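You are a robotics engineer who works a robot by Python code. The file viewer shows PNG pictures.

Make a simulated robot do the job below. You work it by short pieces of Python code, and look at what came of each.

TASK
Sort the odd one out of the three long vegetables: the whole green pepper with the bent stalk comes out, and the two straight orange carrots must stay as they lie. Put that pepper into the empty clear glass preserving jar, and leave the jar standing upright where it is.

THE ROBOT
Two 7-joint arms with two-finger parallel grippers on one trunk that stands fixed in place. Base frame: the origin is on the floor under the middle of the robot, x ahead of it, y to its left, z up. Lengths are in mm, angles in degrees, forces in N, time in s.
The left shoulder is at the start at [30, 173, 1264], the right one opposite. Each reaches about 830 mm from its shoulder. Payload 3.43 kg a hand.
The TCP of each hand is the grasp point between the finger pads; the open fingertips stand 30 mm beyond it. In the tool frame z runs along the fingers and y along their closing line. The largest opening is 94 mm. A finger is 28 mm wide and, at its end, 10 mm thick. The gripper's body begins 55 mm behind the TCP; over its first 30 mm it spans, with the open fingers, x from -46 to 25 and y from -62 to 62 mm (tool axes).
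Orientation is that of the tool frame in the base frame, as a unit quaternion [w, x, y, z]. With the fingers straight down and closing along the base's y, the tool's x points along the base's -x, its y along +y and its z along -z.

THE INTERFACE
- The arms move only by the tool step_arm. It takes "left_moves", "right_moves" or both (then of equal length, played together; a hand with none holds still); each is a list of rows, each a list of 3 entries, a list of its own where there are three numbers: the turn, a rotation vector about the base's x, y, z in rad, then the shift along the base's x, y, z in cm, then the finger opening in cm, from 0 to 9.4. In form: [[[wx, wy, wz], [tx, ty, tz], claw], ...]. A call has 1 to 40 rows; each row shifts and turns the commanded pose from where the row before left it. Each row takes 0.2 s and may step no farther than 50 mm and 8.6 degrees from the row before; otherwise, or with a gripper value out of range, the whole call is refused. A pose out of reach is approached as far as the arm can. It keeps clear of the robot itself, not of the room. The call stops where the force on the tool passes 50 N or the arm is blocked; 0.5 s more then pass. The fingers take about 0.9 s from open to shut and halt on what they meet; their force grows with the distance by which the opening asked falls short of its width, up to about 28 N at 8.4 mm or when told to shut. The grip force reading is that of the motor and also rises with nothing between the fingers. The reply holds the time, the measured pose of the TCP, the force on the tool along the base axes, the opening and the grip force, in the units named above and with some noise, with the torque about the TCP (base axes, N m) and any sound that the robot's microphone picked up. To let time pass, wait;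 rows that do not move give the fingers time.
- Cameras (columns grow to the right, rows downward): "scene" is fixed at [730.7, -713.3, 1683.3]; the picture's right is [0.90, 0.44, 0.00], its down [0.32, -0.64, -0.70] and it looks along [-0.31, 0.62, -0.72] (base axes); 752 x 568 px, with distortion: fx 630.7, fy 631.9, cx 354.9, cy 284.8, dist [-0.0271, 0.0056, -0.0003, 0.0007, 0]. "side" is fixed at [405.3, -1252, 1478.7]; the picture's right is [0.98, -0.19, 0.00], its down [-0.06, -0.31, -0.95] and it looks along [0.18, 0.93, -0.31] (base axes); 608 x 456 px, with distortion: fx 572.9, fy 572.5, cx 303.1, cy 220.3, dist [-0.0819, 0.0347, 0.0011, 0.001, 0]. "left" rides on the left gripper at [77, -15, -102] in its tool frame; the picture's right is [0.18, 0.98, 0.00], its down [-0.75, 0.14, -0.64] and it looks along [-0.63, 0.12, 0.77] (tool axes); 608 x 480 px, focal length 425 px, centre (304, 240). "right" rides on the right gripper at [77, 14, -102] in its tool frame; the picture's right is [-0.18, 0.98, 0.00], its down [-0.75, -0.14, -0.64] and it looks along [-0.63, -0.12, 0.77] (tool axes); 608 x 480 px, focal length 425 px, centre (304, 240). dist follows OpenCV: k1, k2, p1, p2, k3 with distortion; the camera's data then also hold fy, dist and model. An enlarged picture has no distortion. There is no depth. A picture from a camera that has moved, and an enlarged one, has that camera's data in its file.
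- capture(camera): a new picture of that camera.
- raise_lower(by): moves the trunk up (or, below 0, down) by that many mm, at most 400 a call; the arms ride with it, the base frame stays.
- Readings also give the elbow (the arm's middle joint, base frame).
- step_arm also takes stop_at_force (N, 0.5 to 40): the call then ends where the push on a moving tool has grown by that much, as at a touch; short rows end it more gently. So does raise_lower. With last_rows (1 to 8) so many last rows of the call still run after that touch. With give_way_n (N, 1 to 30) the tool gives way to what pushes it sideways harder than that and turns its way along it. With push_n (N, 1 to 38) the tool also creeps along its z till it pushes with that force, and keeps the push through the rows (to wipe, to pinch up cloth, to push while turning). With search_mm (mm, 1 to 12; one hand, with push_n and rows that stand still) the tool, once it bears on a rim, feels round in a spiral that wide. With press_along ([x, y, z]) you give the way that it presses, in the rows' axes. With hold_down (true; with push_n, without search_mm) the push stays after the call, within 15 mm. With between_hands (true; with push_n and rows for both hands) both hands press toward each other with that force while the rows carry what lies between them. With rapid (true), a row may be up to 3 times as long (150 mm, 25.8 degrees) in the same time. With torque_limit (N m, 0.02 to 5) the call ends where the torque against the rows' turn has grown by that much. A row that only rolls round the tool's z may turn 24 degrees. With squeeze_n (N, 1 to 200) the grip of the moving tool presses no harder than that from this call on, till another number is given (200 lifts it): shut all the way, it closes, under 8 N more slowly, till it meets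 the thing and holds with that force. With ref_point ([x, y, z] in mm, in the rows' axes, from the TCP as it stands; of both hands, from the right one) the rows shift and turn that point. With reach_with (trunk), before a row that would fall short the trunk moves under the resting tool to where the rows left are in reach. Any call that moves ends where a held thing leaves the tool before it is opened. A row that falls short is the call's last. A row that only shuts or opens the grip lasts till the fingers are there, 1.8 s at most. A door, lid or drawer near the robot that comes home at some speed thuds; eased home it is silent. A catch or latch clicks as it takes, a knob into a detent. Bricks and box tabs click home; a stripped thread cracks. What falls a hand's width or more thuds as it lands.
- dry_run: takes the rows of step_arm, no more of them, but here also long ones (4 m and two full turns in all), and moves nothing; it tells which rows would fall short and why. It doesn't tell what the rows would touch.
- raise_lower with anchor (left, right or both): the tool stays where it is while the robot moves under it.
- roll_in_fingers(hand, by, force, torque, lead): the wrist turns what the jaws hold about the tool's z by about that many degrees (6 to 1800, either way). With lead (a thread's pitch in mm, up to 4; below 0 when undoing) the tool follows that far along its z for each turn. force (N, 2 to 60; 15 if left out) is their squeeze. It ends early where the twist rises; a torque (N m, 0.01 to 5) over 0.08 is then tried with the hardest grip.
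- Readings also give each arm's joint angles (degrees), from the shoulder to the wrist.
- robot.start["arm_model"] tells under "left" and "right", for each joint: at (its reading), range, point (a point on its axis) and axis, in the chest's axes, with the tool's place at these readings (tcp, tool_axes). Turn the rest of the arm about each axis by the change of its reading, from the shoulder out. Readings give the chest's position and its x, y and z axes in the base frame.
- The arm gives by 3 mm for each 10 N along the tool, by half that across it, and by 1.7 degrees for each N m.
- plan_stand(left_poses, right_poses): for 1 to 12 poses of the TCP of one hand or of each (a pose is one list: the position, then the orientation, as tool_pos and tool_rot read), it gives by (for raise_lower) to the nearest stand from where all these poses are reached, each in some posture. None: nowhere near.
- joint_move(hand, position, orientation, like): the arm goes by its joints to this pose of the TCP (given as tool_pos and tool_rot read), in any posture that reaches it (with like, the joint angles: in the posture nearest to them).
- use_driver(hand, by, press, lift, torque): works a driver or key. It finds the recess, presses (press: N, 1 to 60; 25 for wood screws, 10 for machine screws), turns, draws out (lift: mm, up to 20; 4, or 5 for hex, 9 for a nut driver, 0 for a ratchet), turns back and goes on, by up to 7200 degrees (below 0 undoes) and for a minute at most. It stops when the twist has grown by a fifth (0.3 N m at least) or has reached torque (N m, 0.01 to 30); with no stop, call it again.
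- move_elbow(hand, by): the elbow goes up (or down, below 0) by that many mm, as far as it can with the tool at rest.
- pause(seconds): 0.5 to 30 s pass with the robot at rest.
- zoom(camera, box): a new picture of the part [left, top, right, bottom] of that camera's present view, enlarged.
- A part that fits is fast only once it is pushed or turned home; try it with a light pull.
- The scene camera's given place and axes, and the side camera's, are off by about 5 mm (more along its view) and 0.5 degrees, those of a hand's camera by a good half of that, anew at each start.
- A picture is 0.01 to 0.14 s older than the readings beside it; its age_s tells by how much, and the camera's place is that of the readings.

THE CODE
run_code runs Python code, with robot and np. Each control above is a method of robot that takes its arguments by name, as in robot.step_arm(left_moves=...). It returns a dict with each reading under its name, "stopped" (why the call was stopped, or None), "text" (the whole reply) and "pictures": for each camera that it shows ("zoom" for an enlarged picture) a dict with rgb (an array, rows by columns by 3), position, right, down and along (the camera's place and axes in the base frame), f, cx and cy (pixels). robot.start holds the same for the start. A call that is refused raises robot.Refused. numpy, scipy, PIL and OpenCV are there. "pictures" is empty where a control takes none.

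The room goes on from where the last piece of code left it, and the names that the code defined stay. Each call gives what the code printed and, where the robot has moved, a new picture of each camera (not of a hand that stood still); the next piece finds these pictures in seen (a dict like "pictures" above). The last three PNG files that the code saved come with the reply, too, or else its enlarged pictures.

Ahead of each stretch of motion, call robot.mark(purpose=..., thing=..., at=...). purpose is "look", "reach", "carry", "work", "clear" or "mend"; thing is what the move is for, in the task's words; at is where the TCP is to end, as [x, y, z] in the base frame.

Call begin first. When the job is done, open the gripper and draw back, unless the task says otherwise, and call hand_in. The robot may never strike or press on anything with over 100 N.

Request:
begin()

```text
The code runs in /workdir/runs/start0.
t: 0.0
left_tool_pos: [429.4, -4.9, 1275.7]
left_tool_rot: [0.0, 0.001, 1.0, 0.0]
left_force: [0.1, -0.3, -0.2]
left_torque: [-0.02, 0.0, -0.01]
left_gripper_width: 94.2
left_finger_force: 0.0
left_joint angles: [-30.5, 29.9, 0.9, 90.2, -18.4, 71.7, 38.9]
left_elbow: [193.9, 171.0, 1543.6]
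right_tool_pos: [341.9, -341.3, 1252.4]
right_tool_rot: [0.0, 0.0, 1.0, 0.0]
right_force: [0.7, 0.6, -0.3]
right_torque: [0.02, 0.03, 0.02]
right_gripper_width: 93.8
right_finger_force: 0.0
right_joint angles: [15.4, 0.4, -0.6, 112.4, -21.6, 63.3, -6.8]
right_elbow: [64.0, -292.9, 1562.5]
trunk travel left (down, up): [-380.0, 30.0]
chest position: [-1.0, 0.6, 1263.3]
chest axes: [[1.0, -0.0002, 0.0], [0.0002, 1.0, 0.0], [0.0, 0.0, 1.0]]
at 0 s; pictures: scene, right, left, side
```

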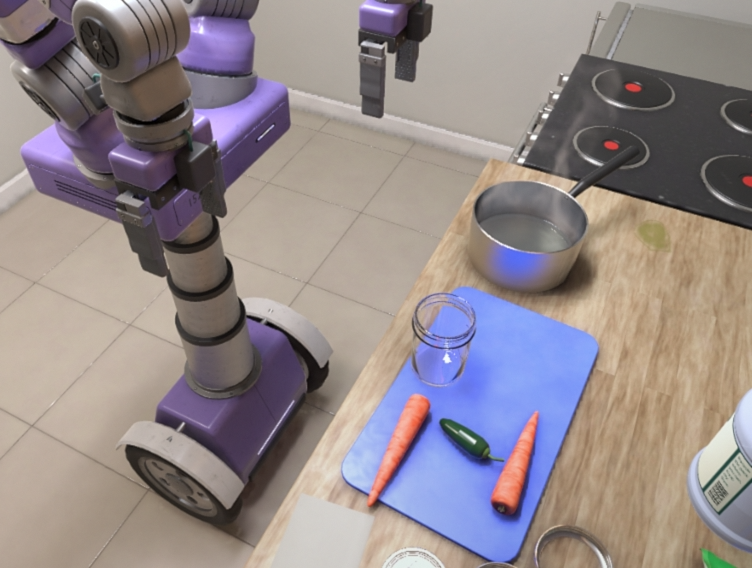

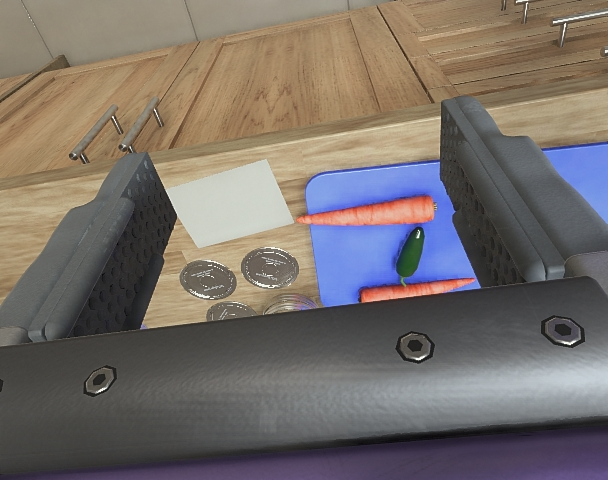

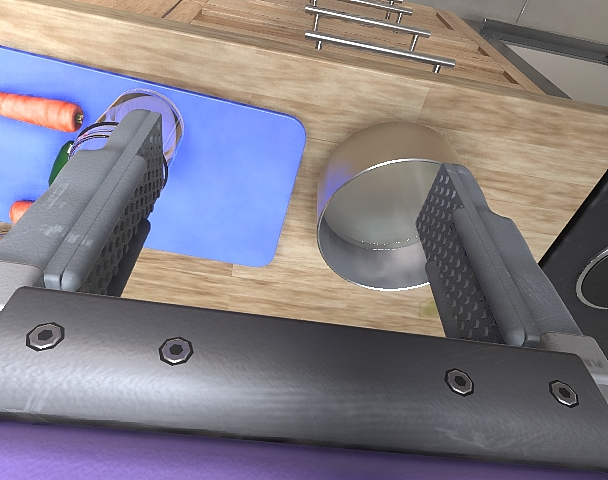

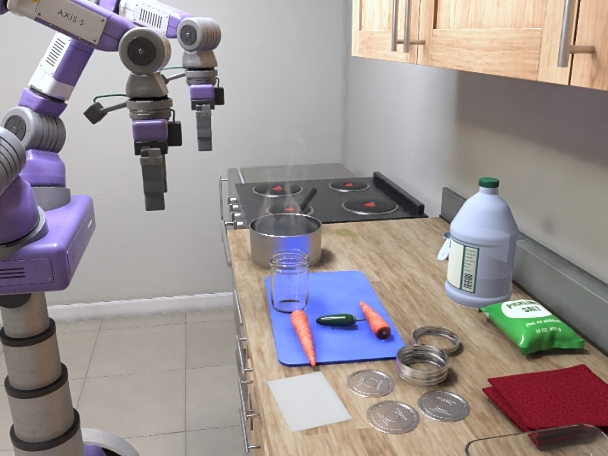

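```python
from PIL import Image
print(robot.start.keys())
for k,v in robot.start['pictures'].items():
    print(k,{a:b for a,b in v.items() if a!='rgb'})
Z={}
Z['s1']=robot.zoom(camera='scene',box=[400,380,560,520])['pictures']['zoom']
Z['d1']=robot.zoom(camera='side',box=[280,280,400,370])['pictures']['zoom']
Z['r1']=robot.zoom(camera='right',box=[350,190,490,310])['pictures']['zoom']
for k,v in Z.items():
    print(k,v['rgb'].shape,{a:b for a,b in v.items() if a!='rgb'})
```

```text
dict_keys(['stopped', 'text', 't', 'left_tool_pos', 'left_tool_rot', 'left_force', 'left_torque', 'left_gripper_width', 'left_finger_force', 'left_joint angles', 'left_elbow', 'right_tool_pos', 'right_tool_rot', 'right_force', 'right_torque', 'right_gripper_width', 'right_finger_force', 'right_joint angles', 'right_elbow', 'trunk travel left (down, up)', 'chest position', 'chest axes', 'pictures', 'arm_model'])
scene {'position': array([ 730.7, -713.3, 1683.3]), 'right': array([0.8969, 0.4422, 0.    ]), 'down': array([ 0.3176, -0.6441, -0.6959]), 'along': array([-0.3077,  0.6241, -0.7182]), 'f': 630.7, 'cx': 354.9, 'cy': 284.8, 'fy': 631.9, 'dist': array([-0.0271,  0.0056, -0.0003,  0.0007,  0.    ]), 'model': 'radial', 'age_s': 0.047}
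right {'position': array([ 265. , -326.5, 1355.5]), 'right': array([1.834e-01, 9.830e-01, 7.000e-04]), 'down': array([ 0.7533, -0.141 ,  0.6424]), 'along': array([ 0.6316, -0.1172, -0.7664]), 'f': 424.6, 'cx': 304.0, 'cy': 240.0, 'age_s': 0.049}
left {'position': array([ 353.2,  -19.5, 1380.2]), 'right': array([-1.836e-01,  9.830e-01,  1.000e-04]), 'down': array([0.7533, 0.1406, 0.6425]), 'along': array([ 0.6316,  0.1181, -0.7663]), 'f': 424.6, 'cx': 304.0, 'cy': 240.0, 'age_s': 0.028}
side {'position': array([  405.3, -1252. ,  1478.7]), 'right': array([ 0.9819, -0.1893,  0.    ]), 'down': array([-0.0595, -0.3088, -0.9493]), 'along': array([ 0.1797,  0.9321, -0.3144]), 'f': 572.9, 'cx': 303.1, 'cy': 220.3, 'fy': 572.5, 'dist': array([-0.0819,  0.0347,  0.0011,  0.001 ,  0.    ]), 'model': 'radial', 'age_s': 0.061}
s1 (567, 752, 3) {'position': array([ 730.7, -713.3, 1683.3]), 'right': array([0.8969, 0.4422, 0.    ]), 'down': array([ 0.3176, -0.6441, -0.6959]), 'along': array([-0.3077,  0.6241, -0.7182]), 'f': 2534.5, 'cx': -129.1, 'cy': -382.3, 'age_s': 0.047}
d1 (454, 608, 3) {'position': array([  405.3, -1252. ,  1478.7]), 'right': array([ 0.9819, -0.1893,  0.    ]), 'down': array([-0.0595, -0.3088, -0.9493]), 'along': array([ 0.1797,  0.9321, -0.3144]), 'f': 2861.6, 'cx': 118.5, 'cy': -298.7, 'age_s': 0.061}
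r1 (480, 608, 3) {'position': array([ 265. , -326.5, 1355.5]), 'right': array([1.834e-01, 9.830e-01, 7.000e-04]), 'down': array([ 0.7533, -0.141 ,  0.6424]), 'along': array([ 0.6316, -0.1172, -0.7664]), 'f': 1698.5, 'cx': -160.0, 'cy': 200.0, 'age_s': 0.049}
at 0 s; pictures: 002_zoom.png, 003_zoom.png, 004_zoom.png
```

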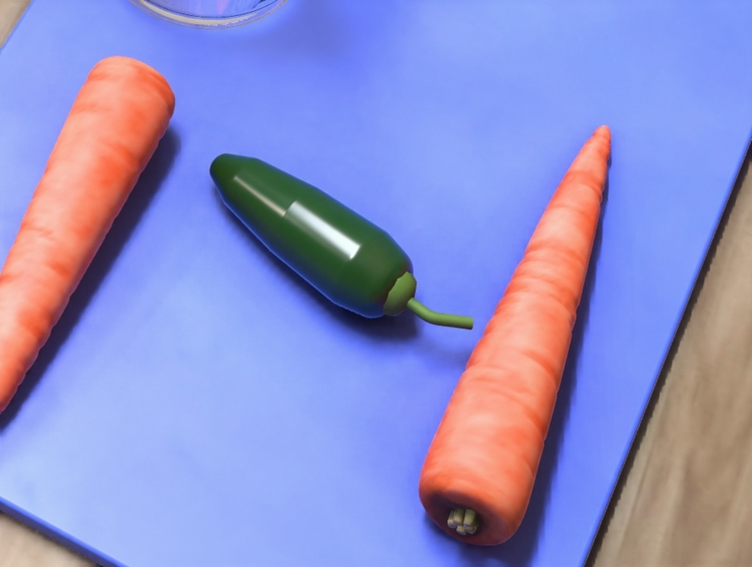

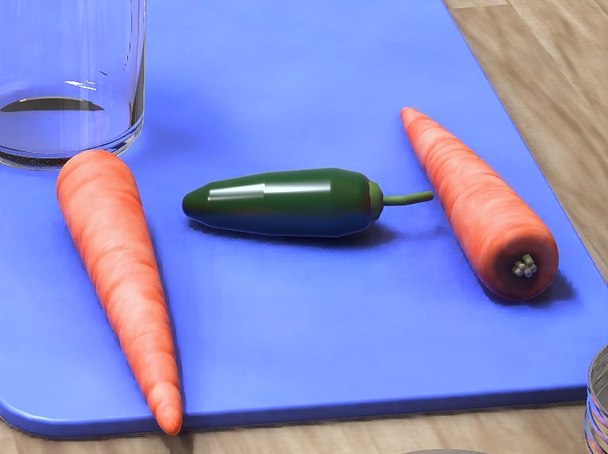

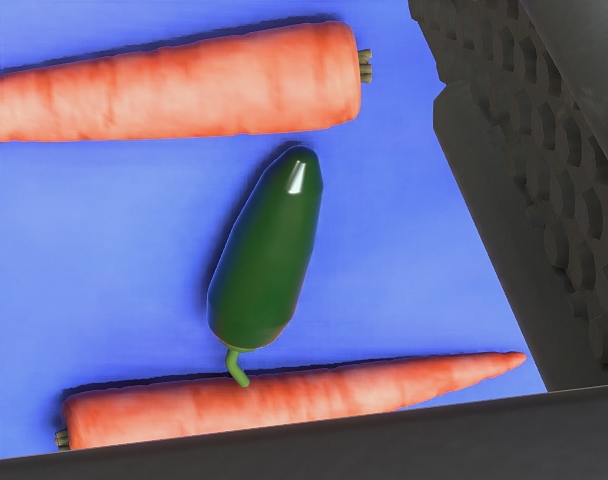

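```python
Z['s2']=robot.zoom(camera='scene',box=[370,280,520,400])['pictures']['zoom']
Z['d2']=robot.zoom(camera='side',box=[235,240,345,322])['pictures']['zoom']
Z['l2']=robot.zoom(camera='left',box=[30,70,220,220])['pictures']['zoom']
import cv2
def ray(c,u,v):
    if 'dist' in c and c.get('dist') is not None:
        K=np.array([[c['f'],0,c['cx']],[0,c.get('fy',c['f']),c['cy']],[0,0,1.]])
        p=cv2.undistortPoints(np.array([[[u,v]]],float),K,np.array(c['dist']))[0,0]
    else:
        p=[(u-c['cx'])/c['f'],(v-c['cy'])/c['f']]
    d=np.array(c['along'])+p[0]*np.array(c['right'])+p[1]*np.array(c['down'])
    return np.array(c['position'],float),d/np.linalg.norm(d)
def tri(obs):
    A=np.zeros((3,3));b=np.zeros(3);R=[]
    for c,u,v in obs:
        o,d=ray(c,u,v);M=np.eye(3)-np.outer(d,d);A+=M;b+=M@o;R.append((o,M))
    p=np.linalg.solve(A,b)
    return p.round(1),[round(float(np.linalg.norm(M@(p-o))),1) for o,M in R]
def onz(c,u,v,z):
    o,d=ray(c,u,v);return (o+d*(z-o[2])/d[2]).round(1)
def proj(c,P):
    P=np.atleast_2d(P)-np.array(c['position'])
    x=P@c['right']/(P@c['along']);y=P@c['down']/(P@c['along'])
    if c.get('dist') is not None:
        k1,k2,p1,p2,k3=c['dist'];r2=x*x+y*y;s=1+k1*r2+k2*r2**2
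        x,y=x*s+2*p1*x*y+p2*(r2+2*x*x),y*s+p1*(r2+2*y*y)+2*p2*x*y
    return np.stack([c['f']*x+c['cx'],c.get('fy',c['f'])*y+c['cy']],1)
print('stalk end',tri([(Z['s1'],472,323),(Z['d1'],432,196),(Z['r1'],246,384)]))
print('stalk base',tri([(Z['s1'],411,303),(Z['d1'],383,201),(Z['r1'],234,350)]))
print('tip',tri([(Z['s1'],214,163),(Z['d1'],184,205),(Z['r1'],303,148)]))
print('carrot2 tip',tri([(Z['s1'],604,127),(Z['d1'],405,109),(Z['r1'],525,358)]))
print('carrot2 stalk',tri([(Z['s1'],461,523),(Z['d1'],526,267),(Z['r1'],57,440)]))
```

```text
stalk end (array([ 725.4, -262.6,  929.9]), [3.0, 2.9, 2.0])
stalk base (array([ 704.8, -266.1,  932. ]), [3.4, 3.5, 2.5])
tip (array([ 627.6, -239.1,  922.4]), [3.3, 1.9, 2.0])
carrot2 tip (array([ 744.7, -160.3,  916.8]), [2.6, 2.8, 1.9])
carrot2 stalk (array([ 741.3, -331.4,  933. ]), [3.4, 1.8, 2.3])
at 0 s; pictures: 005_zoom.png, 006_zoom.png, 007_zoom.png
```

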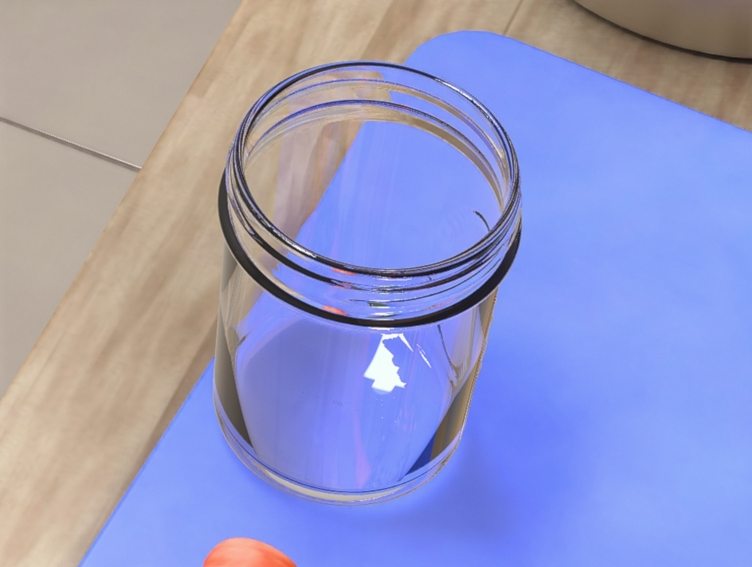

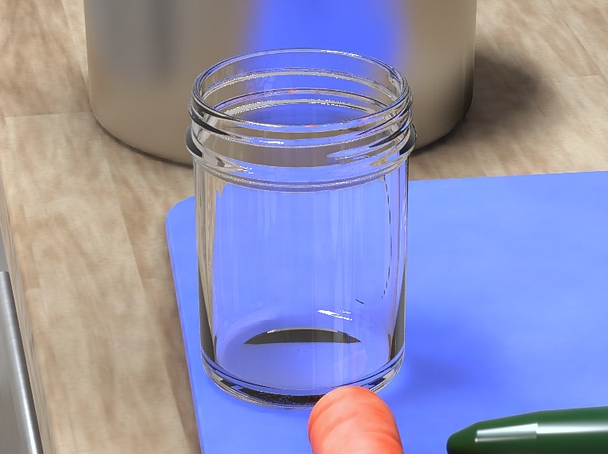

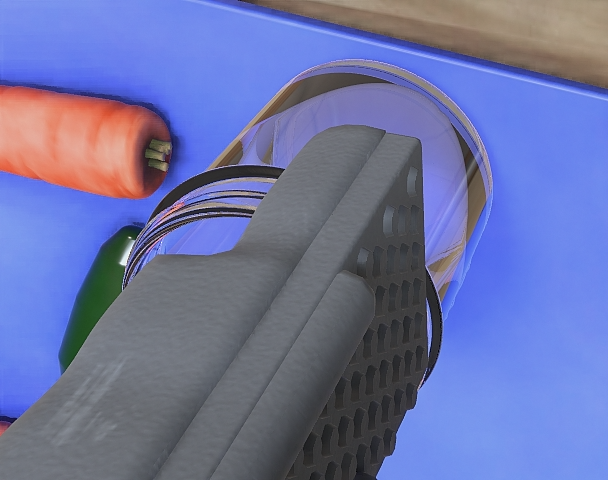

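```python
from scipy.optimize import least_squares
def fitcirc(obs,x0,fixz=None):
    def res(x):
        z=x[2] if fixz is None else fixz
        r=[]
        for c,pts in obs:
            th=np.linspace(0,2*np.pi,720)
            P=np.stack([x[0]+x[3]*np.cos(th),x[1]+x[3]*np.sin(th),z+0*th],1)
            q=proj(c,P)
            for p in pts:
                r.append(np.min(np.linalg.norm(q-p,axis=1))/c['f']*np.linalg.norm(c['position']-P[0]))
        return np.array(r)
    s=least_squares(res,x0,diff_step=1e-3);return s.x.round(1),s.fun.round(1)
rim=fitcirc([(Z['s2'],[(365,62),(233,155),(519,180),(385,277),(270,92),(480,103),(270,232),(480,250)]),(Z['d2'],[(300,49),(194,90),(408,88),(300,130),(230,60),(375,60),(230,118)])],[590,-160,1020,40]);print(rim)
print(tri([(Z['s2'],376,169),(Z['d2'],301,89)]))
foot=fitcirc([(Z['s2'],[(350,505),(214,400),(240,460),(290,493),(420,485),(460,440)]),(Z['d2'],[(203,365),(230,394),(290,409),(404,360),(385,388)]),(Z['l2'],[(350,60),(420,77),(470,120),(492,180),(300,73)])],[590,-160,915,40]);print(foot)
# overlay
th=np.linspace(0,2*np.pi,90)
ims=[]
for k in ['s2','d2','l2']:
    im=Z[k]['rgb'].copy()
    for x,col in((rim[0],(255,0,0)),(foot[0],(0,255,0))):
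        for q in proj(Z[k],np.stack([x[0]+x[3]*np.cos(th),x[1]+x[3]*np.sin(th),x[2]+0*th],1)):
            cv2.circle(im,(int(q[0]),int(q[1])),1,col,-1)
    Image.fromarray(im).save(k+'.png')
print(robot.start['arm_model'])
```

```text
(array([ 588.5, -140.4, 1026.8,   41.4]), array([1. , 1.3, 0.6, 0.2, 0.9, 0.4, 0.2, 0.9, 0.5, 2. , 1.3, 0.7, 1.1,
       0.1, 0.8]))
(array([ 588.9, -142.2, 1027.1]), [1.0, 1.0])
(array([ 589. , -153. ,  918.9,   37. ]), array([4.3, 0.4, 3.4, 4.9, 1.7, 3.7, 3.6, 3.8, 4. , 1.5, 2.9, 0.8, 2.3,
       2.1, 1. , 3. ]))
{'left': {'at': [-30.55, 29.87, 0.86, 90.15, -18.41, 71.66, 38.93], 'range': [[-129.0, 129.0], [-84.0, 118.0], [-147.0, 147.0], [2.0, 147.0], [-164.0, 164.0], [-115.0, 115.0], [-172.0, 172.0]], 'point': [[30.0, 119.2, -148.5], [30.0, 173.4, 0.0], [71.5, 179.2, 87.2], [194.5, 171.5, 279.5], [280.1, 116.7, 281.5], [429.4, -4.2, 217.8], [429.4, -4.2, 147.8]], 'axis': [[0.0, 0.3429, 0.9394], [0.5083, 0.809, -0.2953], [-0.429, -0.0595, -0.9014], [0.5194, 0.8001, -0.3], [-0.738, 0.597, 0.3147], [0.6289, 0.7775, -0.0002], [0.0001, 0.0002, 1.0]], 'slides': [False, False, False, False, False, False, False], 'tcp': [429.4, -4.2, 12.8], 'tool_axes': [[-1.0, 0.0007, 0.0001], [0.0007, 1.0, -0.0002], [-0.0001, -0.0002, -1.0]]}, 'right': {'at': [15.4, 0.36, -0.61, 112.36, -21.65, 63.25, -6.85], 'range': [[-129.0, 129.0], [-84.0, 118.0], [-147.0, 147.0], [2.0, 147.0], [-164.0, 164.0], [-115.0, 115.0], [-172.0, 172.0]], 'point': [[30.0, -119.2, -148.5], [30.0, -173.4, 0.0], [30.6, -206.8, 90.8], [66.1, -293.6, 299.1], [163.7, -318.5, 285.7], [343.1, -340.1, 194.6], [343.1, -340.1, 124.6]], 'axis': [[0.0, 0.3429, -0.9394], [0.2656, 0.9056, 0.3306], [0.0061, -0.3445, 0.9388], [0.2758, 0.903, 0.3295], [0.8866, -0.1065, -0.4501], [0.1194, 0.9929, 0.0001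], [0.0, 0.0001, -1.0]], 'slides': [False, False, False, False, False, False, False], 'tcp': [343.1, -340.1, -10.4], 'tool_axes': [[-1.0, 0.0001, 0.0], [0.0001, 1.0, 0.0001], [0.0, 0.0001, -1.0]]}}
at 0 s; pictures: s2.png, d2.png, l2.png
```

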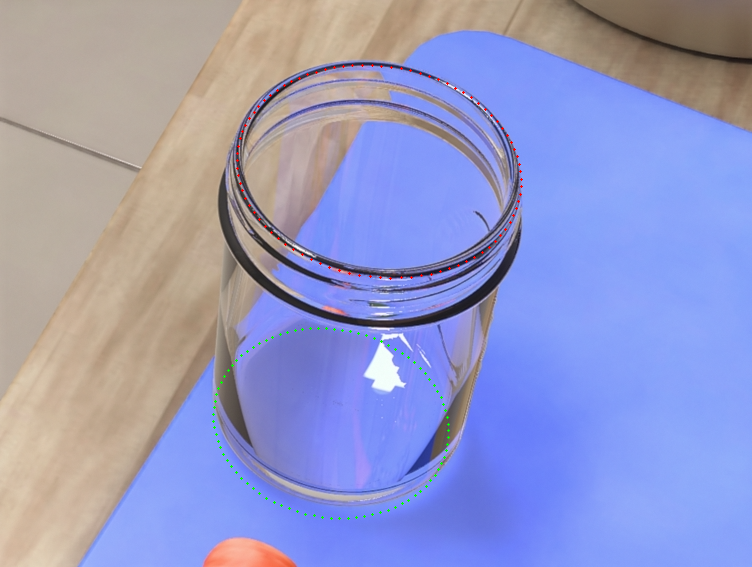

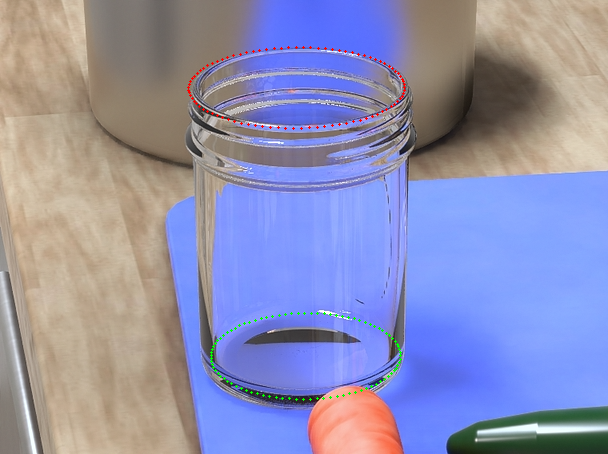

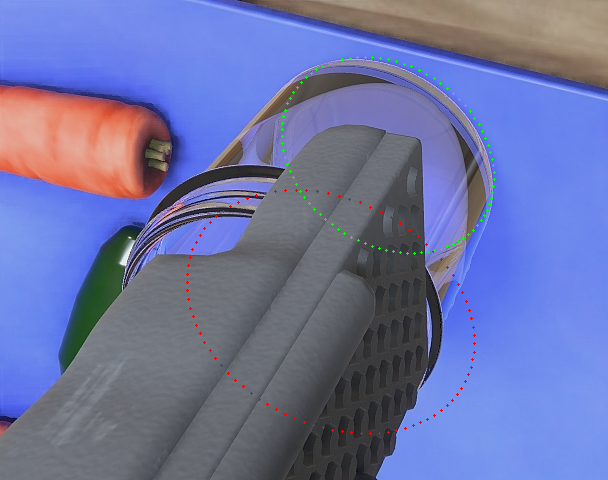

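```python
Z['s3']=robot.zoom(camera='scene',box=[30,70,300,290])['pictures']['zoom']
Z['d3']=robot.zoom(camera='side',box=[60,60,270,220])['pictures']['zoom']
Z['s4']=robot.zoom(camera='scene',box=[310,0,480,128])['pictures']['zoom']
```

```text
at 0 s; pictures: 008_zoom.png, 009_zoom.png, 010_zoom.png
```

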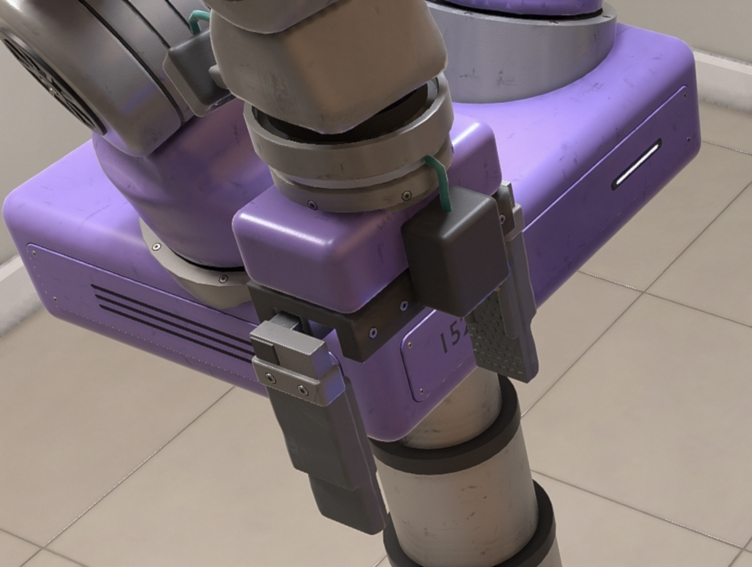

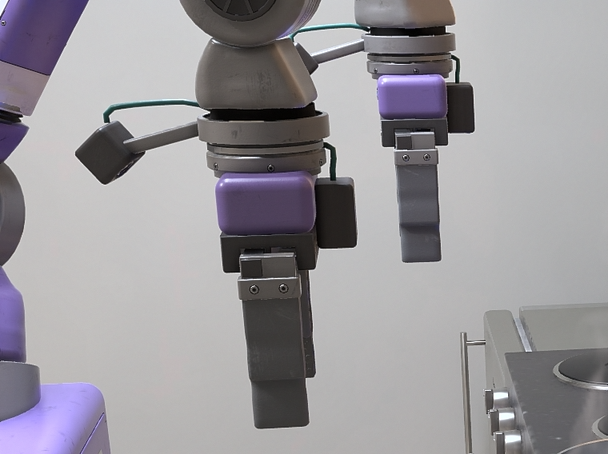

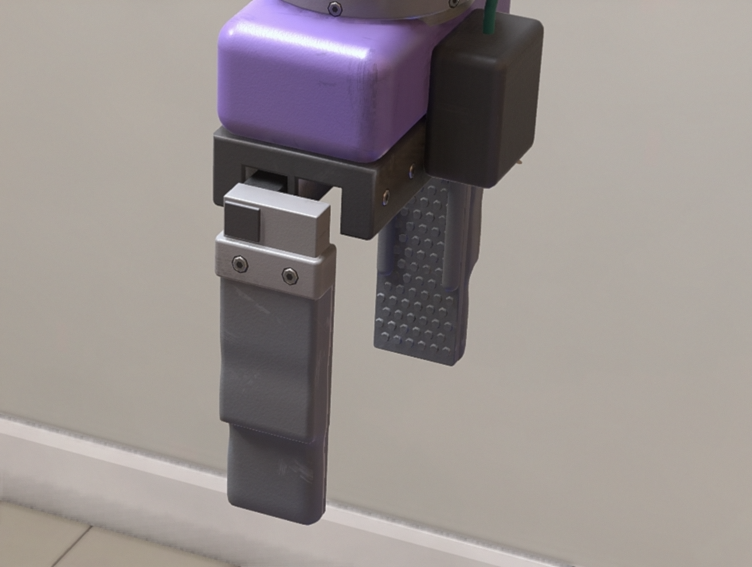

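```python
Z['s5']=robot.zoom(camera='scene',box=[260,380,500,568])['pictures']['zoom']
Z['d5']=robot.zoom(camera='side',box=[250,330,400,442])['pictures']['zoom']
Z['r5']=robot.zoom(camera='right',box=[150,140,350,300])['pictures']['zoom']
```

```text
at 0 s; pictures: 011_zoom.png, 012_zoom.png, 013_zoom.png
```

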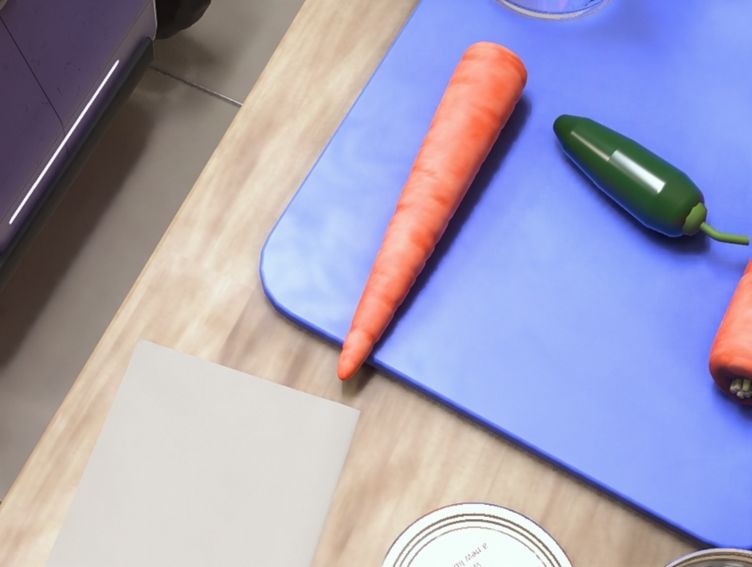

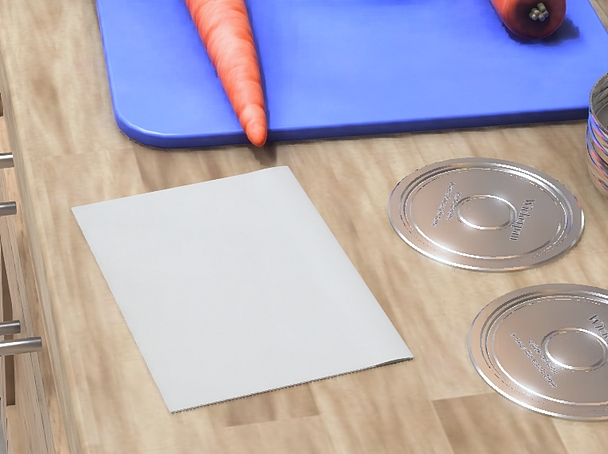

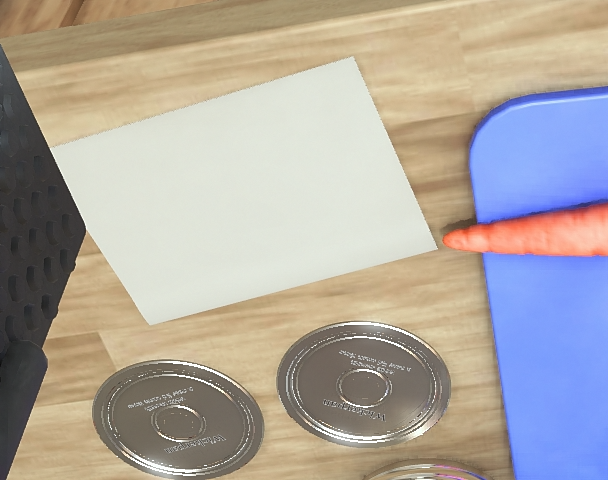

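```python
from scipy.spatial.transform import Rotation as Rot
camid={'s':0,'d':1,'r':2,'l':3}
def corr(key,X,c=None):
    c=dict(Z[key] if c is None else c);i=camid[key[0]];x=X[6*i:6*i+6]
    B=np.stack([c['right'],c['down'],c['along']],1)
    B2=B@Rot.from_rotvec(np.radians(x[3:])).as_matrix()
    c['position']=np.array(c['position'])+B@x[:3]
    c['right'],c['down'],c['along']=B2.T
    return c
pts={
'stalk end':[('s1',472,323),('d1',432,196),('r1',246,384)],
'stalk base':[('s1',411,303),('d1',383,201),('r1',234,348)],
'tip':[('s1',214,163),('d1',184,205),('r1',303,148)],
'c2tip':[('s1',604,127),('d1',405,109),('r1',525,358)],
'c2stalk':[('s1',461,523),('d1',526,267),('r1',57,440)],
'c1tip':[('s5',343,378),('d5',259,143),('r5',444,240)],
'c1stalk':[('r1',371,66),('l2',168,156)],
'card1':[('s5',140,339),('d5',71,208),('r5',353,56)],
'card2':[('s5',360,411),('d5',287,165),('r5',438,249)],
'card3':[('d5',413,357),('r5',150,325)],
'lid1':[('d5',486,212),('r5',364,385)],
'lid2':[('d5',576,349),('r5',179,422)],
}
known=[('d3',254,428,[327.9,-398.3,1222.4]),('d3',309,426,[355.9,-398.3,1222.4]),
('d3',402,262,[415.4,-61.9,1245.7]),('d3',441,261,[443.4,-61.9,1245.7]),
('s4',374,347,[415.4,42.1,1245.7]),('s4',452,366,[443.4,42.1,1245.7]),('s4',227,503,[415.4,-61.9,1245.7]),('s4',309,526,[443.4,-61.9,1245.7]),
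('s3',526,383,[355.9,-294.3,1222.4]),('s3',320,513,[327.9,-398.3,1222.4]),('s3',372,535,[355.9,-398.3,1222.4])]
rimobs=[('s2',[(365,62),(233,155),(519,180),(385,277),(270,92),(480,103),(270,232),(480,250)]),('d2',[(300,49),(194,90),(408,88),(300,130),(230,60),(375,60),(230,118)])]
footobs=[('s2',[(350,505),(214,400),(240,460),(290,493),(420,485),(460,440)]),('d2',[(203,365),(230,394),(290,409),(404,360),(385,388)]),('l2',[(350,60),(420,77),(470,120),(492,180),(300,73)])]
beadobs=[('s2',[(219,200),(240,265),(300,311),(380,327),(450,315),(505,273)]),('d2',[(187,140),(416,138),(300,192),(220,175),(380,175)]),('l2',[(250,165),(200,175),(160,205),(442,320),(432,370),(430,272)])]
def circres(key,ps,cx,cy,z,r,X):
    c=corr(key,X);out=[]
    for u,v in ps:
        o,d=ray(c,u,v);p=o+d*(z-o[2])/d[2];e=p[:2]-[cx,cy];n=e/np.linalg.norm(e)
        t=np.array([-n[1],n[0],0]);m=np.cross(t,d);m/=np.linalg.norm(m)
        out.append((np.linalg.norm(e)-r)*abs(m[:2]@n)/0.7)
    return out
def BA():
    names=list(pts)
    def res(X):
        r=[]
        for i in range(4):
            s=np.array([3,3,5,.3,.3,.3])*(1 if i<2 else .6)
            r+=list(X[6*i:6*i+6]/s)
        for j,n in enumerate(names):
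            P=X[32+3*j:35+3*j]
            for k,u,v in pts[n]:
                c=corr(k,X);r+=list((proj(c,P)[0]-[u,v])/c['f']*np.linalg.norm(P-c['position'])/(0.6 if n[:3] in('car','lid') else 1.0))
        for k,u,v,P in known:
            c=corr(k,X);r+=list((proj(c,np.array(P))[0]-[u,v])/c['f']*np.linalg.norm(P-c['position'])/1.2)
        cx,cy,zr,rr,zf,rf,zb,rb=X[24:32]
        for k,ps in rimobs:r+=circres(k,ps,cx,cy,zr,rr,X)
        for k,ps in footobs:r+=circres(k,ps,cx,cy,zf,rf,X)
        for k,ps in beadobs:r+=[.5*a for a in circres(k,ps,cx,cy,zb,rb,X)]
        return np.array(r)
    X0=np.concatenate([np.zeros(24),[589,-148,1027,41,915,40,1008,44]]+[tri([(Z[k],u,v) for k,u,v in pts[n]])[0] for n in names])
    s=least_squares(res,X0);X=s.x
    sd=np.sqrt(np.diag(np.linalg.inv(s.jac.T@s.jac)))
    print(X[:24].reshape(4,6).round(2));print('jar',X[24:32].round(1),sd[24:32].round(1));print('rms',np.sqrt(np.mean(s.fun**2)),abs(s.fun).max())
    P={}
    for j,n in enumerate(names):P[n]=X[32+3*j:35+3*j];print(n,P[n].round(1),sd[32+3*j:35+3*j].round(1))
    return X,P
X,P=BA()
```

```text
[[-0.49  1.69  1.64 -0.32 -0.11 -0.17]
 [ 0.18  1.8  -1.87  0.22  0.1  -0.01]
 [ 0.8   1.04  6.66 -0.1  -0.05 -0.1 ]
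 [ 0.2  -0.98 -0.08  0.05  0.03  0.03]]
jar [ 589.9 -155.  1034.6   40.7  920.3   39.  1012.9   43.4] [0.8 1.2 1.2 0.3 1.5 0.3 1.4 0.5]
rms 0.4848822280401121 2.2190128865016097
stalk end [ 725.9 -266.   931.6] [1.3 1.5 1.9]
stalk base [ 705.4 -269.3  933.2] [1.3 1.5 1.9]
tip [ 628.6 -243.3  924.6] [1.1 1.5 1.8]
c2tip [ 744.7 -165.   919.1] [1.3 1.8 2. ]
c2stalk [ 742.2 -334.1  934.3] [1.4 1.4 1.9]
c1tip [ 592.1 -396.1  920. ] [1.1 1.3 1.8]
c1stalk [ 593.2 -224.1  932.3] [1.6 1.4 2.6]
card1 [ 504.9 -415.2  910.1] [1.  1.1 1.6]
card2 [ 603.3 -401.6  910.7] [1.1 1.2 1.7]
card3 [ 622.1 -540.2  911. ] [1.2 1.4 1.8]
lid1 [ 678.6 -452.6  910.4] [1.3 1.3 1.8]
lid2 [ 685.6 -547.7  910.9] [1.3 1.4 1.9]
at 0 s; pictures: none, as the robot has not moved
```

```python
tip=P['tip'];sb=P['stalk base'];ax=(sb-tip)/np.linalg.norm(sb-tip);print(np.linalg.norm(sb-tip),ax,np.degrees(np.arctan2(ax[1],ax[0])),np.degrees(np.arcsin(ax[2])))
for k in ['s1','d1','r1']:
    c=corr(k,X);im=Z[k]['rgb'].astype(int)
    m=((im[...,1]>im[...,2]-12)&(im[...,1]>im[...,0]-12)).astype(np.uint8)
    m=cv2.morphologyEx(m,cv2.MORPH_CLOSE,np.ones((15,15),np.uint8))
    row=[]
    for s in range(5,80,5):
        p=tip+ax*s;n=np.cross(ax,p-c['position']);n/=np.linalg.norm(n)
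        e=[]
        for sg in(1,-1):
            for r in np.arange(0,25,.2):
                q=proj(c,p+sg*r*n)[0].round().astype(int)
                if not m[q[1],q[0]]:break
            e.append(r)
        row.append((s,round(sum(e),1),round((e[0]-e[1])/2,1)))
    print(k,[(a,float(b),float(c_)) for a,b,c_ in row])
def boxes(w):
    B=[(-25,25,-52,52,-104,-55),(-46,-25,-18,18,-98,-60),(-36,36,-36,36,-175,-104),(65,102,-4,34,-128,-90),(30,75,0,20,-130,-110),(-45,45,-55,55,-250,-165)]
    for sg in(1,-1):
        for (t,z0,z1,hx) in((10,5,30,14),(15,-45,5,15),(18,-68,-45,16)):
            a,b=sorted([sg*w/2,sg*(w/2+t)]);B.append((-hx,hx,a,b,z0,z1))
    return B
def drawmodel(c,im,pos,R,w):
    im=im.copy()
    for b in boxes(w):
        V=np.array([[b[i],b[2+j],b[4+k]] for i in(0,1) for j in(0,1) for k in(0,1)],float)
        q=proj(c,V@R.T+pos)
        for i in range(8):
            for j in(1,2,4):
                if not i&j:cv2.line(im,tuple(q[i].astype(int).tolist()),tuple(q[i|j].astype(int).tolist()),(255,255,0),1)
    return im
R0=np.diag([-1.,1,-1])
for k in['s3','d3']:
    Image.fromarray(drawmodel(corr(k,X),Z[k]['rgb'],np.array([341.9,-341.3,1252.4]),R0,94)).save(k+'.png')
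Image.fromarray(drawmodel(corr('s4',X),Z['s4']['rgb'],np.array([429.4,-4.9,1275.7]),R0,94)).save('s4.png')
```

```text
81.5631100718538 [ 0.94174292 -0.31942085  0.10531187] -18.735934879429376 6.045134928216485
s1 [(5, 10.6, 0.5), (10, 15.2, 0.8), (15, 16.8, 0.8), (20, 18.6, 0.9), (25, 19.6, 0.8), (30, 21.0, 1.1), (35, 21.6, 1.4), (40, 22.0, 1.4), (45, 22.4, 1.4), (50, 22.6, 1.5), (55, 23.2, 1.4), (60, 23.4, 1.5), (65, 22.4, 1.6), (70, 19.4, 1.7), (75, 14.8, 0.8)]
d1 [(5, 8.0, 2.0), (10, 11.2, 2.6), (15, 13.0, 3.3), (20, 13.8, 3.5), (25, 14.8, 3.6), (30, 15.6, 3.8), (35, 16.6, 4.1), (40, 16.8, 4.2), (45, 17.2, 4.2), (50, 18.0, 4.0), (55, 18.4, 4.0), (60, 18.0, 4.2), (65, 17.2, 4.0), (70, 15.2, 3.6), (75, 12.4, 2.0)]
r1 [(5, 10.2, 1.5), (10, 14.0, 1.6), (15, 16.4, 1.6), (20, 17.8, 1.7), (25, 19.2, 1.6), (30, 20.6, 1.7), (35, 22.0, 2.0), (40, 22.6, 1.7), (45, 23.2, 2.0), (50, 23.6, 1.8), (55, 24.2, 2.1), (60, 25.0, 2.1), (65, 24.8, 2.0), (70, 22.0, 1.4), (75, 19.8, 1.5)]
at 0 s; pictures: s3.png, d3.png, s4.png
```

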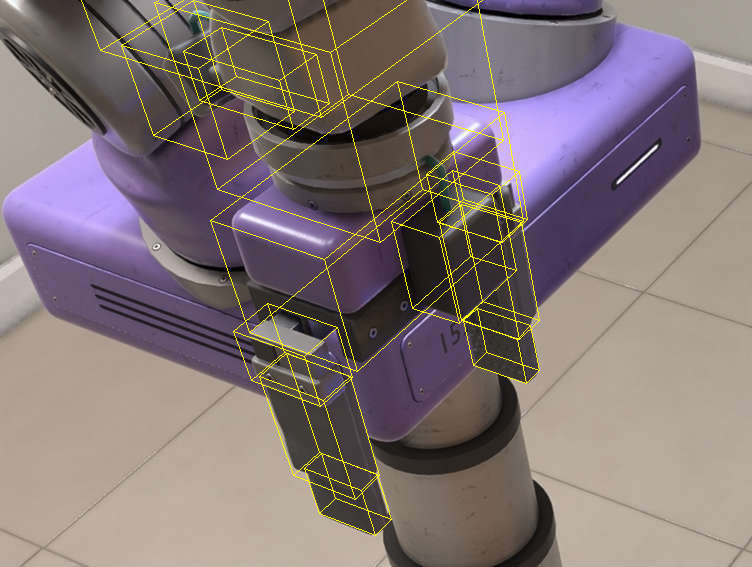

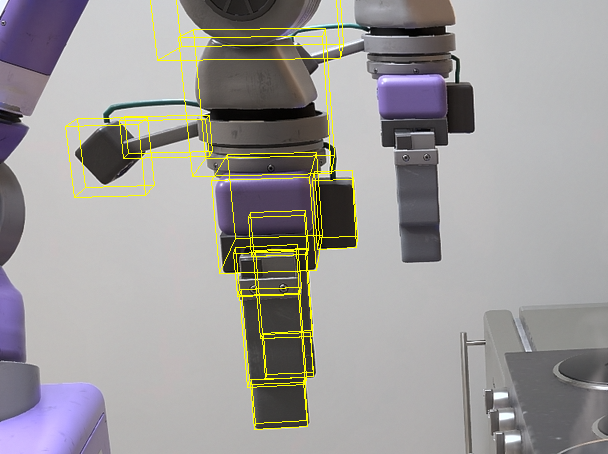

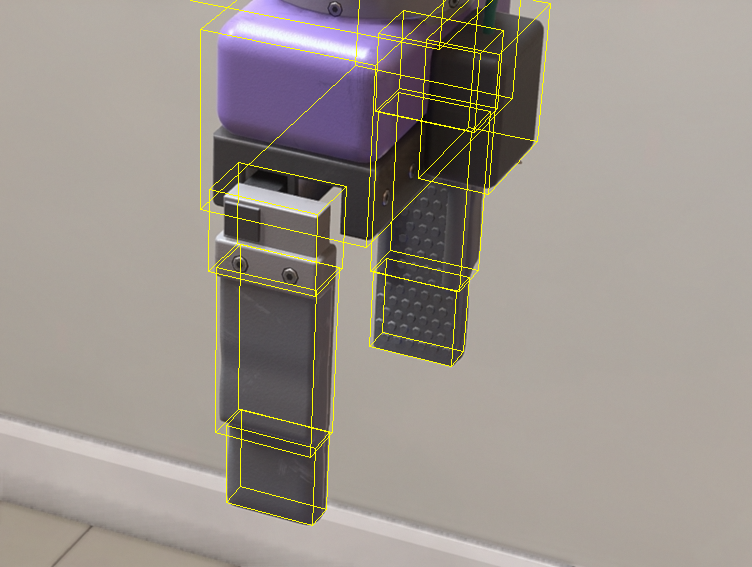

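```python
def cloud(w,step=3):
    out=[];lab=[]
    for n,b in enumerate(boxes(w)):
        g=[np.linspace(b[2*i],b[2*i+1],max(2,int((b[2*i+1]-b[2*i])/step)+1)) for i in range(3)]
        G=np.stack(np.meshgrid(*g,indexing='ij'),-1)
        m=np.ones(G.shape[:3],bool);m[1:-1,1:-1,1:-1]=False
        p=G[m]
        if n==2:
            r=np.hypot(p[:,0],p[:,1]);p[:,:2]*=np.minimum(1,37/np.maximum(r,1e-6))[:,None]
        out.append(p);lab+= [n]*len(p)
    return np.concatenate(out),np.array(lab)
JC=np.array([590,-155.]);ZR=1035;ZB=917
def d_jar(p):
    a=np.hypot(*(p[:,:2]-JC).T)-44;b=p[:,2]-ZR
    return np.where((a>0)&(b>0),np.hypot(a,b),np.maximum(a,b))
def d_cone(p,A,B,ra,rb):
    A=np.array(A,float);B=np.array(B,float);s=np.clip((p-A)@(B-A)/((B-A)@(B-A)),0,1)
    return np.linalg.norm(p-A-s[:,None]*(B-A),axis=1)-(ra+(rb-ra)*s)
d_c1=lambda p:d_cone(p,[592,-393,920],[593,-238,934],4,18)
d_c2=lambda p:d_cone(p,[745,-168,920],[742,-320,934],4,18)
def Rtool(head,t,roll=0):
    return Rot.from_euler('z',head,degrees=True).as_matrix()@Rot.from_euler('x',roll,degrees=True).as_matrix()@Rot.from_euler('y',-t,degrees=True).as_matrix()@R0
def grasp(s,head,t,roll=0,w=48,gap=3):
    R=Rtool(head,t,roll);G=tip+ax*s
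    h=G[2]-(ZB+gap);tt=np.radians(t)
    # chord of the finger at pepper-axis height
    p1=np.array([14,0,30-h/np.cos(tt)]);x2=14-h/np.sin(tt)
    p2=np.array([x2,0,30]) if x2>-14 else np.array([-14,0,30-(h-28*np.sin(tt))/np.cos(tt)])
    c=(p1+p2)/2
    return G-R@c,R,c
C,L=cloud(48)
for t in(20,25,30,35,40,45):
    for head in(-19,-14,-9,-4,0):
        pos,R,c=grasp(48,head,t);p=C@R.T+pos;dj=d_jar(p)
        print(t,head,'jar',dj.min().round(1),L[dj.argmin()],'cam',dj[L==3].min().round(1),'body',dj[L==0].min().round(1),'c1',d_c1(p).min().round(1),'c2',d_c2(p).min().round(1),pos.round(0))
```

```text
20 -19 jar -7.3 3 cam -7.3 body 7.2 c1 36.8 c2 35.0 [ 666. -256.  953.]
20 -14 jar 2.3 3 cam 2.3 body 5.9 c1 39.7 c2 37.7 [ 666. -257.  953.]
20 -9 jar 6.2 0 cam 11.2 body 6.2 c1 42.8 c2 40.5 [ 665. -257.  953.]
20 -4 jar 8.2 0 cam 20.2 body 8.2 c1 43.3 c2 40.6 [ 665. -258.  953.]
20 0 jar 10.9 0 cam 27.6 body 10.9 c1 41.5 c2 38.3 [ 665. -259.  953.]
25 -19 jar -7.3 3 cam -7.3 body -0.3 c1 37.1 c2 32.9 [ 666. -256.  953.]
25 -14 jar -0.6 0 cam 2.3 body -0.6 c1 39.9 c2 35.6 [ 666. -257.  953.]
25 -9 jar 1.2 0 cam 11.6 body 1.2 c1 42.9 c2 38.4 [ 666. -257.  953.]
25 -4 jar 4.6 0 cam 21.1 body 4.6 c1 42.8 c2 38.2 [ 666. -258.  953.]
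25 0 jar 8.6 0 cam 28.8 body 8.6 c1 41.1 c2 35.9 [ 666. -259.  953.]
30 -19 jar -7.3 3 cam -7.3 body -6.6 c1 36.0 c2 31.9 [ 666. -256.  953.]
30 -14 jar -5.7 0 cam 2.4 body -5.7 c1 38.7 c2 34.5 [ 666. -257.  953.]
30 -9 jar -3.1 0 cam 12.3 body -3.1 c1 41.5 c2 37.3 [ 665. -257.  953.]
30 -4 jar 2.3 0 cam 22.3 body 2.3 c1 40.9 c2 36.8 [ 665. -258.  953.]
30 0 jar 7.6 0 cam 30.3 body 7.6 c1 39.2 c2 34.5 [ 665. -259.  953.]
35 -19 jar -12.5 0 cam -7.3 body -12.5 c1 33.9 c2 31.6 [ 665. -256.  953.]
35 -14 jar -11.0 0 cam 2.9 body -11.0 c1 36.1 c2 34.2 [ 665. -256.  953.]
35 -9 jar -5.6 0 cam 13.3 body -5.6 c1 35.9 c2 37.0 [ 665. -257.  953.]
35 -4 jar 1.5 0 cam 23.7 body 1.5 c1 35.5 c2 36.2 [ 665. -258.  953.]
35 0 jar 7.6 0 cam 31.9 body 7.6 c1 35.0 c2 33.9 [ 665. -259.  953.]
40 -19 jar -18.9 0 cam -7.0 body -18.9 c1 29.8 c2 31.8 [ 664. -255.  952.]
40 -14 jar -14.0 0 cam 3.7 body -14.0 c1 29.9 c2 34.3 [ 664. -256.  952.]
40 -9 jar -6.7 0 cam 14.4 body -6.7 c1 29.7 c2 37.1 [ 664. -257.  952.]
40 -4 jar 1.5 0 cam 25.0 body 1.5 c1 29.3 c2 36.0 [ 664. -258.  952.]
40 0 jar 7.6 0 cam 33.5 body 7.6 c1 28.9 c2 33.8 [ 664. -259.  952.]
45 -19 jar -22.6 0 cam -6.5 body -22.6 c1 23.3 c2 32.2 [ 663. -255.  951.]
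45 -14 jar -15.5 0 cam 4.5 body -15.5 c1 23.4 c2 34.8 [ 663. -256.  951.]
45 -9 jar -6.8 0 cam 15.4 body -6.8 c1 23.2 c2 37.6 [ 663. -257.  951.]
45 -4 jar 1.5 0 cam 26.3 body 1.5 c1 22.9 c2 36.2 [ 663. -258.  951.]
45 0 jar 7.6 0 cam 34.9 body 7.6 c1 22.5 c2 34.0 [ 662. -259.  951.]
at 0 s; pictures: none, as the robot has not moved
```

```python
def d_wall(p):
    r=np.hypot(*(p[:,:2]-JC).T);a=np.abs(r-40)-4;b=p[:,2]-ZR
    return np.where((a>0)&(b>0),np.hypot(a,b),np.maximum(a,b))
prof=lambda s:np.interp(s,[0,4,10,20,40,60,68,78,81],[2,6,9,11,13.5,14.5,14,9,4])
ss=np.arange(4,72,4.)
PP=np.concatenate([tip+ss[:,None]*ax,[sb,(sb+P['stalk end'])/2+[0,-3,0],P['stalk end']]]);PR=np.concatenate([prof(ss),[4,2.5,2.5]])
Cr,Lr=cloud(36,4)
def bestrel(pos,R,sgn,margin=4):
    pl=(PP-pos)@R;mid=(pl[0]+pl[-1])/2;out=[]
    for beta in range(10,91,10):
        R2=Rtool(-80,sgn*beta);a2=R2@(R.T@ax);gam=np.degrees(np.arccos(abs(a2[2])));best=None
        hd=np.array([np.cos(np.radians(-80)),np.sin(np.radians(-80)),0])
        q0=(pl-mid)@R2.T;c0=(Cr-mid)@R2.T
        for off in range(-20,21,2):
            o=np.array([*JC,0])+off*hd
            if (np.hypot(*((q0+o)[:,:2]-JC).T)+PR).max()>36-2:continue
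            for z in range(1080,950,-2):
                o[2]=z
                if min(d_wall(c0+o).min(),(d_wall(q0+o)-PR).min())<margin:break
            low=(q0[:,2]-PR).min()+z+2
            if best is None or low<best[0]:best=(round(low),off)
        if best:out.append((beta,round(gam),best[0]-923,best[1]))
    return out
for s,head,t,roll in[(48,-12,15,0),(44,-10,20,4),(55,-12,15,0),(48,-10,25,5),(48,-19,45,0)]:
    pos,R,c=grasp(s,head,t,roll);p=C@R.T+pos;dj=d_jar(p)
    print(s,head,t,roll,'cam',dj[L==3].min().round(1),'body',dj[L==0].min().round(1),'low',p[:,2].min().round(1))
    print('  stalk down',bestrel(pos,R,-1));print('  tip down',bestrel(pos,R,1))
```

```text
48 -12 15 0 cam 5.9 body 14.5 low 920.0
  stalk down [(50, 32, 80, -4), (60, 22, 77, 4), (70, 13, 75, 4), (80, 7, 74, -4), (90, 11, 77, -16)]
  tip down [(70, 30, 86, 6), (80, 20, 82, -6), (90, 11, 84, 18)]
44 -10 20 4 cam 15.1 body 9.6 low 917.7
  stalk down [(40, 37, 75, 0), (50, 28, 69, -2), (60, 19, 66, -4), (70, 11, 67, -4), (80, 9, 71, 4), (90, 16, 76, -14)]
  tip down [(70, 34, 110, 2), (80, 25, 86, 10), (90, 16, 87, 16)]
55 -12 15 0 cam 6.7 body 20.8 low 920.0
  stalk down [(50, 32, 88, -4), (60, 22, 85, 4), (70, 13, 83, 4), (80, 7, 82, -4), (90, 11, 85, -16)]
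  tip down [(70, 30, 82, 6), (80, 20, 76, -6), (90, 11, 76, 18)]
48 -10 25 5 cam 16.5 body 8.8 low 917.1
  stalk down [(40, 33, 81, 0), (50, 23, 77, -10), (60, 14, 75, -6), (70, 8, 76, -8), (80, 11, 77, -4), (90, 20, 84, 8)]
  tip down [(80, 29, 82, 6), (90, 20, 82, -6)]
48 -19 45 0 cam -6.5 body -22.6 low 920.0
  stalk down [(20, 31, 83, 4), (30, 21, 81, -10), (40, 11, 81, -18), (50, 1, 83, 14), (60, 9, 84, -4), (70, 19, 88, 6), (80, 29, 92, 2)]
  tip down []
at 0 s; pictures: none, as the robot has not moved
```

```python
def d_wall(p):
    r=np.hypot(*(p[:,:2]-JC).T);a=np.abs(r-40)-2.5;b=p[:,2]-ZR
    return np.where((a>0)&(b>0),np.hypot(a,b),np.maximum(a,b))
Cr,Lr=cloud(35,4)
def quat(R):
    q=Rot.from_matrix(R).as_quat();return [q[3],q[0],q[1],q[2]]
for s,head,t,roll,sg in[(34,-10,10,2,-1),(30,-10,8,2,-1),(36,-8,14,3,-1),(64,-10,18,0,1),(68,-10,18,0,1),(68,-10,22,0,1)]:
    pos,R,c=grasp(s,head,t,roll);p=C@R.T+pos;dj=d_jar(p)
    print(s,head,t,roll,'cam',dj[L==3].min().round(1),'body',dj[L==0].min().round(1),'c1',d_c1(p).min().round(1),'c2',d_c2(p).min().round(1),'low',p[:,2].min().round(1),pos.round(1))
    print('   ',bestrel(pos,R,sg,3.5))
    print('   ',robot.plan_stand(right_poses=[[*map(float,pos),*map(float,quat(R))]])['text'])
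```

```text
34 -10 10 2 cam 10.9 body 12.6 c1 31.9 c2 53.6 low 918.8 [ 656.3 -254.2  952. ]
    [(50, 37, 57, 4), (60, 28, 57, 6), (70, 18, 56, 4), (80, 11, 59, 10), (90, 9, 63, 16)]
    by: None
30 -10 8 2 cam 10.4 body 12.2 c1 28.8 c2 57.6 low 918.8 [ 653.4 -253.1  951.6]
    [(50, 39, 56, 2), (60, 30, 53, -6), (70, 20, 52, -10), (80, 12, 55, 10), (90, 9, 59, 16)]
    by: None
36 -8 14 3 cam 16.0 body 10.2 c1 33.6 c2 52.9 low 918.2 [ 656.4 -255.2  952.5]
    [(50, 34, 57, -2), (60, 25, 55, -10), (70, 16, 57, -14), (80, 11, 61, 8), (90, 13, 65, -18)]
    by: -100.0
64 -10 18 0 cam 11.9 body 23.0 c1 58.5 c2 23.6 low 920.0 [ 682.  -262.5  952.9]
    [(70, 33, 75, 0), (80, 23, 67, -6), (90, 15, 68, -14)]
    by: None
68 -10 18 0 cam 12.5 body 26.6 c1 60.3 c2 19.6 low 920.0 [ 685.9 -263.8  952.9]
    [(70, 33, 73, 0), (80, 23, 65, -6), (90, 15, 64, -14)]
    by: None
68 -10 22 0 cam 12.5 body 19.3 c1 54.4 c2 19.9 low 920.0 [ 684.2 -263.5  953.1]
    [(80, 27, 69, 8), (90, 18, 65, -10)]
    by: -100.0
at 0 s; pictures: scene, side
```

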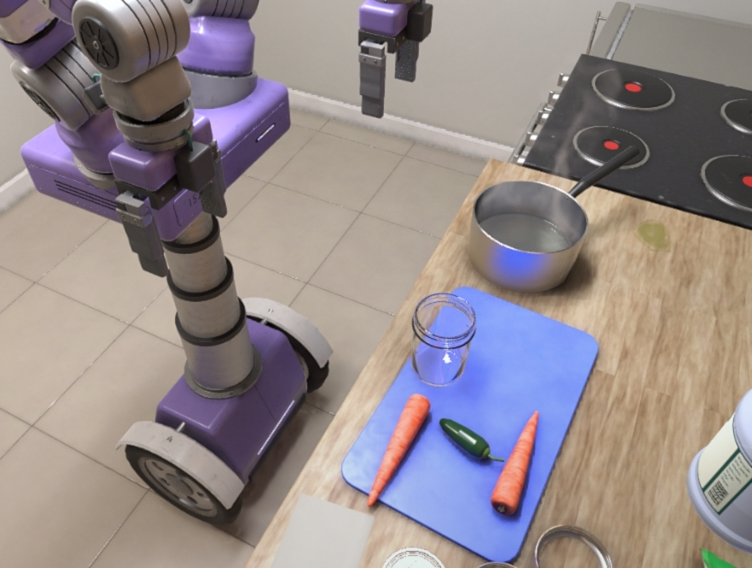

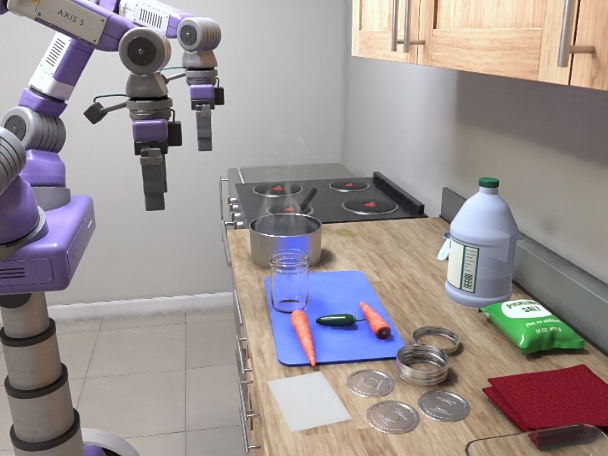

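```python
from scipy.spatial.transform import Slerp
def bez(Ps,u):
    Ps=[np.array(p,float) for p in Ps]
    while len(Ps)>1:Ps=[a+(b-a)*u for a,b in zip(Ps,Ps[1:])]
    return Ps[0]
ease=lambda u:(lambda x:x*x*(3-2*x))(np.clip(u,0,1))
def path(Ps,Ra,Rb,wa,wb,n,r0=0,r1=1):
    sl=Slerp([0,1],Rot.from_matrix([Ra,Rb]))
    return [(bez(Ps,ease(i/n)),sl(ease((i/n-r0)/(r1-r0))).as_matrix(),wa+(wb-wa)*ease(i/n)) for i in range(n+1)]
def rows(ps):
    return [[Rot.from_matrix(b[1]@a[1].T).as_rotvec().tolist(),((b[0]-a[0])/10).tolist(),float(b[2]/10)] for a,b in zip(ps,ps[1:])]
def check(ps):
    o=[]
    for p,R,w in ps:
        c,l=cloud(w,5);q=c@R.T+p;o.append((d_jar(q).min(),d_c1(q).min(),d_c2(q).min(),q[:,2].min()))
    r=rows(ps)
    print('min jar,c1,c2,z',np.min(o,0).round(1),'max step',max(np.linalg.norm(a[1]) for a in r).round(2),np.degrees(max(np.linalg.norm(a[0]) for a in r)).round(1))
def Rq(q):return Rot.from_quat([q[1],q[2],q[3],q[0]]).as_matrix()
gpos,gR,gc=grasp(69,-10,26);print(gpos,gc)
p0=np.array(robot.start['right_tool_pos']);Rs=Rq(robot.start['right_tool_rot'])
pre=gpos+np.array([-20,-2,62.])
A=path([p0,p0+[170,40,-40],pre+[-25,-5,80],pre],Rs,gR,94,52,15)
Bp=path([pre,gpos],gR,gR,52,52,6)
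check(A);check(Bp)
print(robot.dry_run(right_moves=rows(A)+rows(Bp))['text'])
jR=Rtool(5,90);jpos=np.array([*JC,ZR+18])-jR[:,2]*16
Cp=path([gpos,gpos+[-10,0,150],jpos+[40,-50,110],jpos+[0,0,75]],gR,jR,26,26,16,.1,1)
print(robot.dry_run(right_moves=rows(A)+rows(Bp)+rows(Cp)+[[[0,0,0],[0,0,-7.5],2.6]])['text'])
```

```text
[ 683.88168813 -263.60779811  953.10101744] [ 0.46514921  0.         23.39861219]
min jar,c1,c2,z [ 26.8  71.7  68.  982. ] max step 4.53 2.8
min jar,c1,c2,z [ 12.7  48.   18.9 920. ] max step 1.57 0.0
every row is in reach
every row is in reach
at 0 s; pictures: scene, side
```

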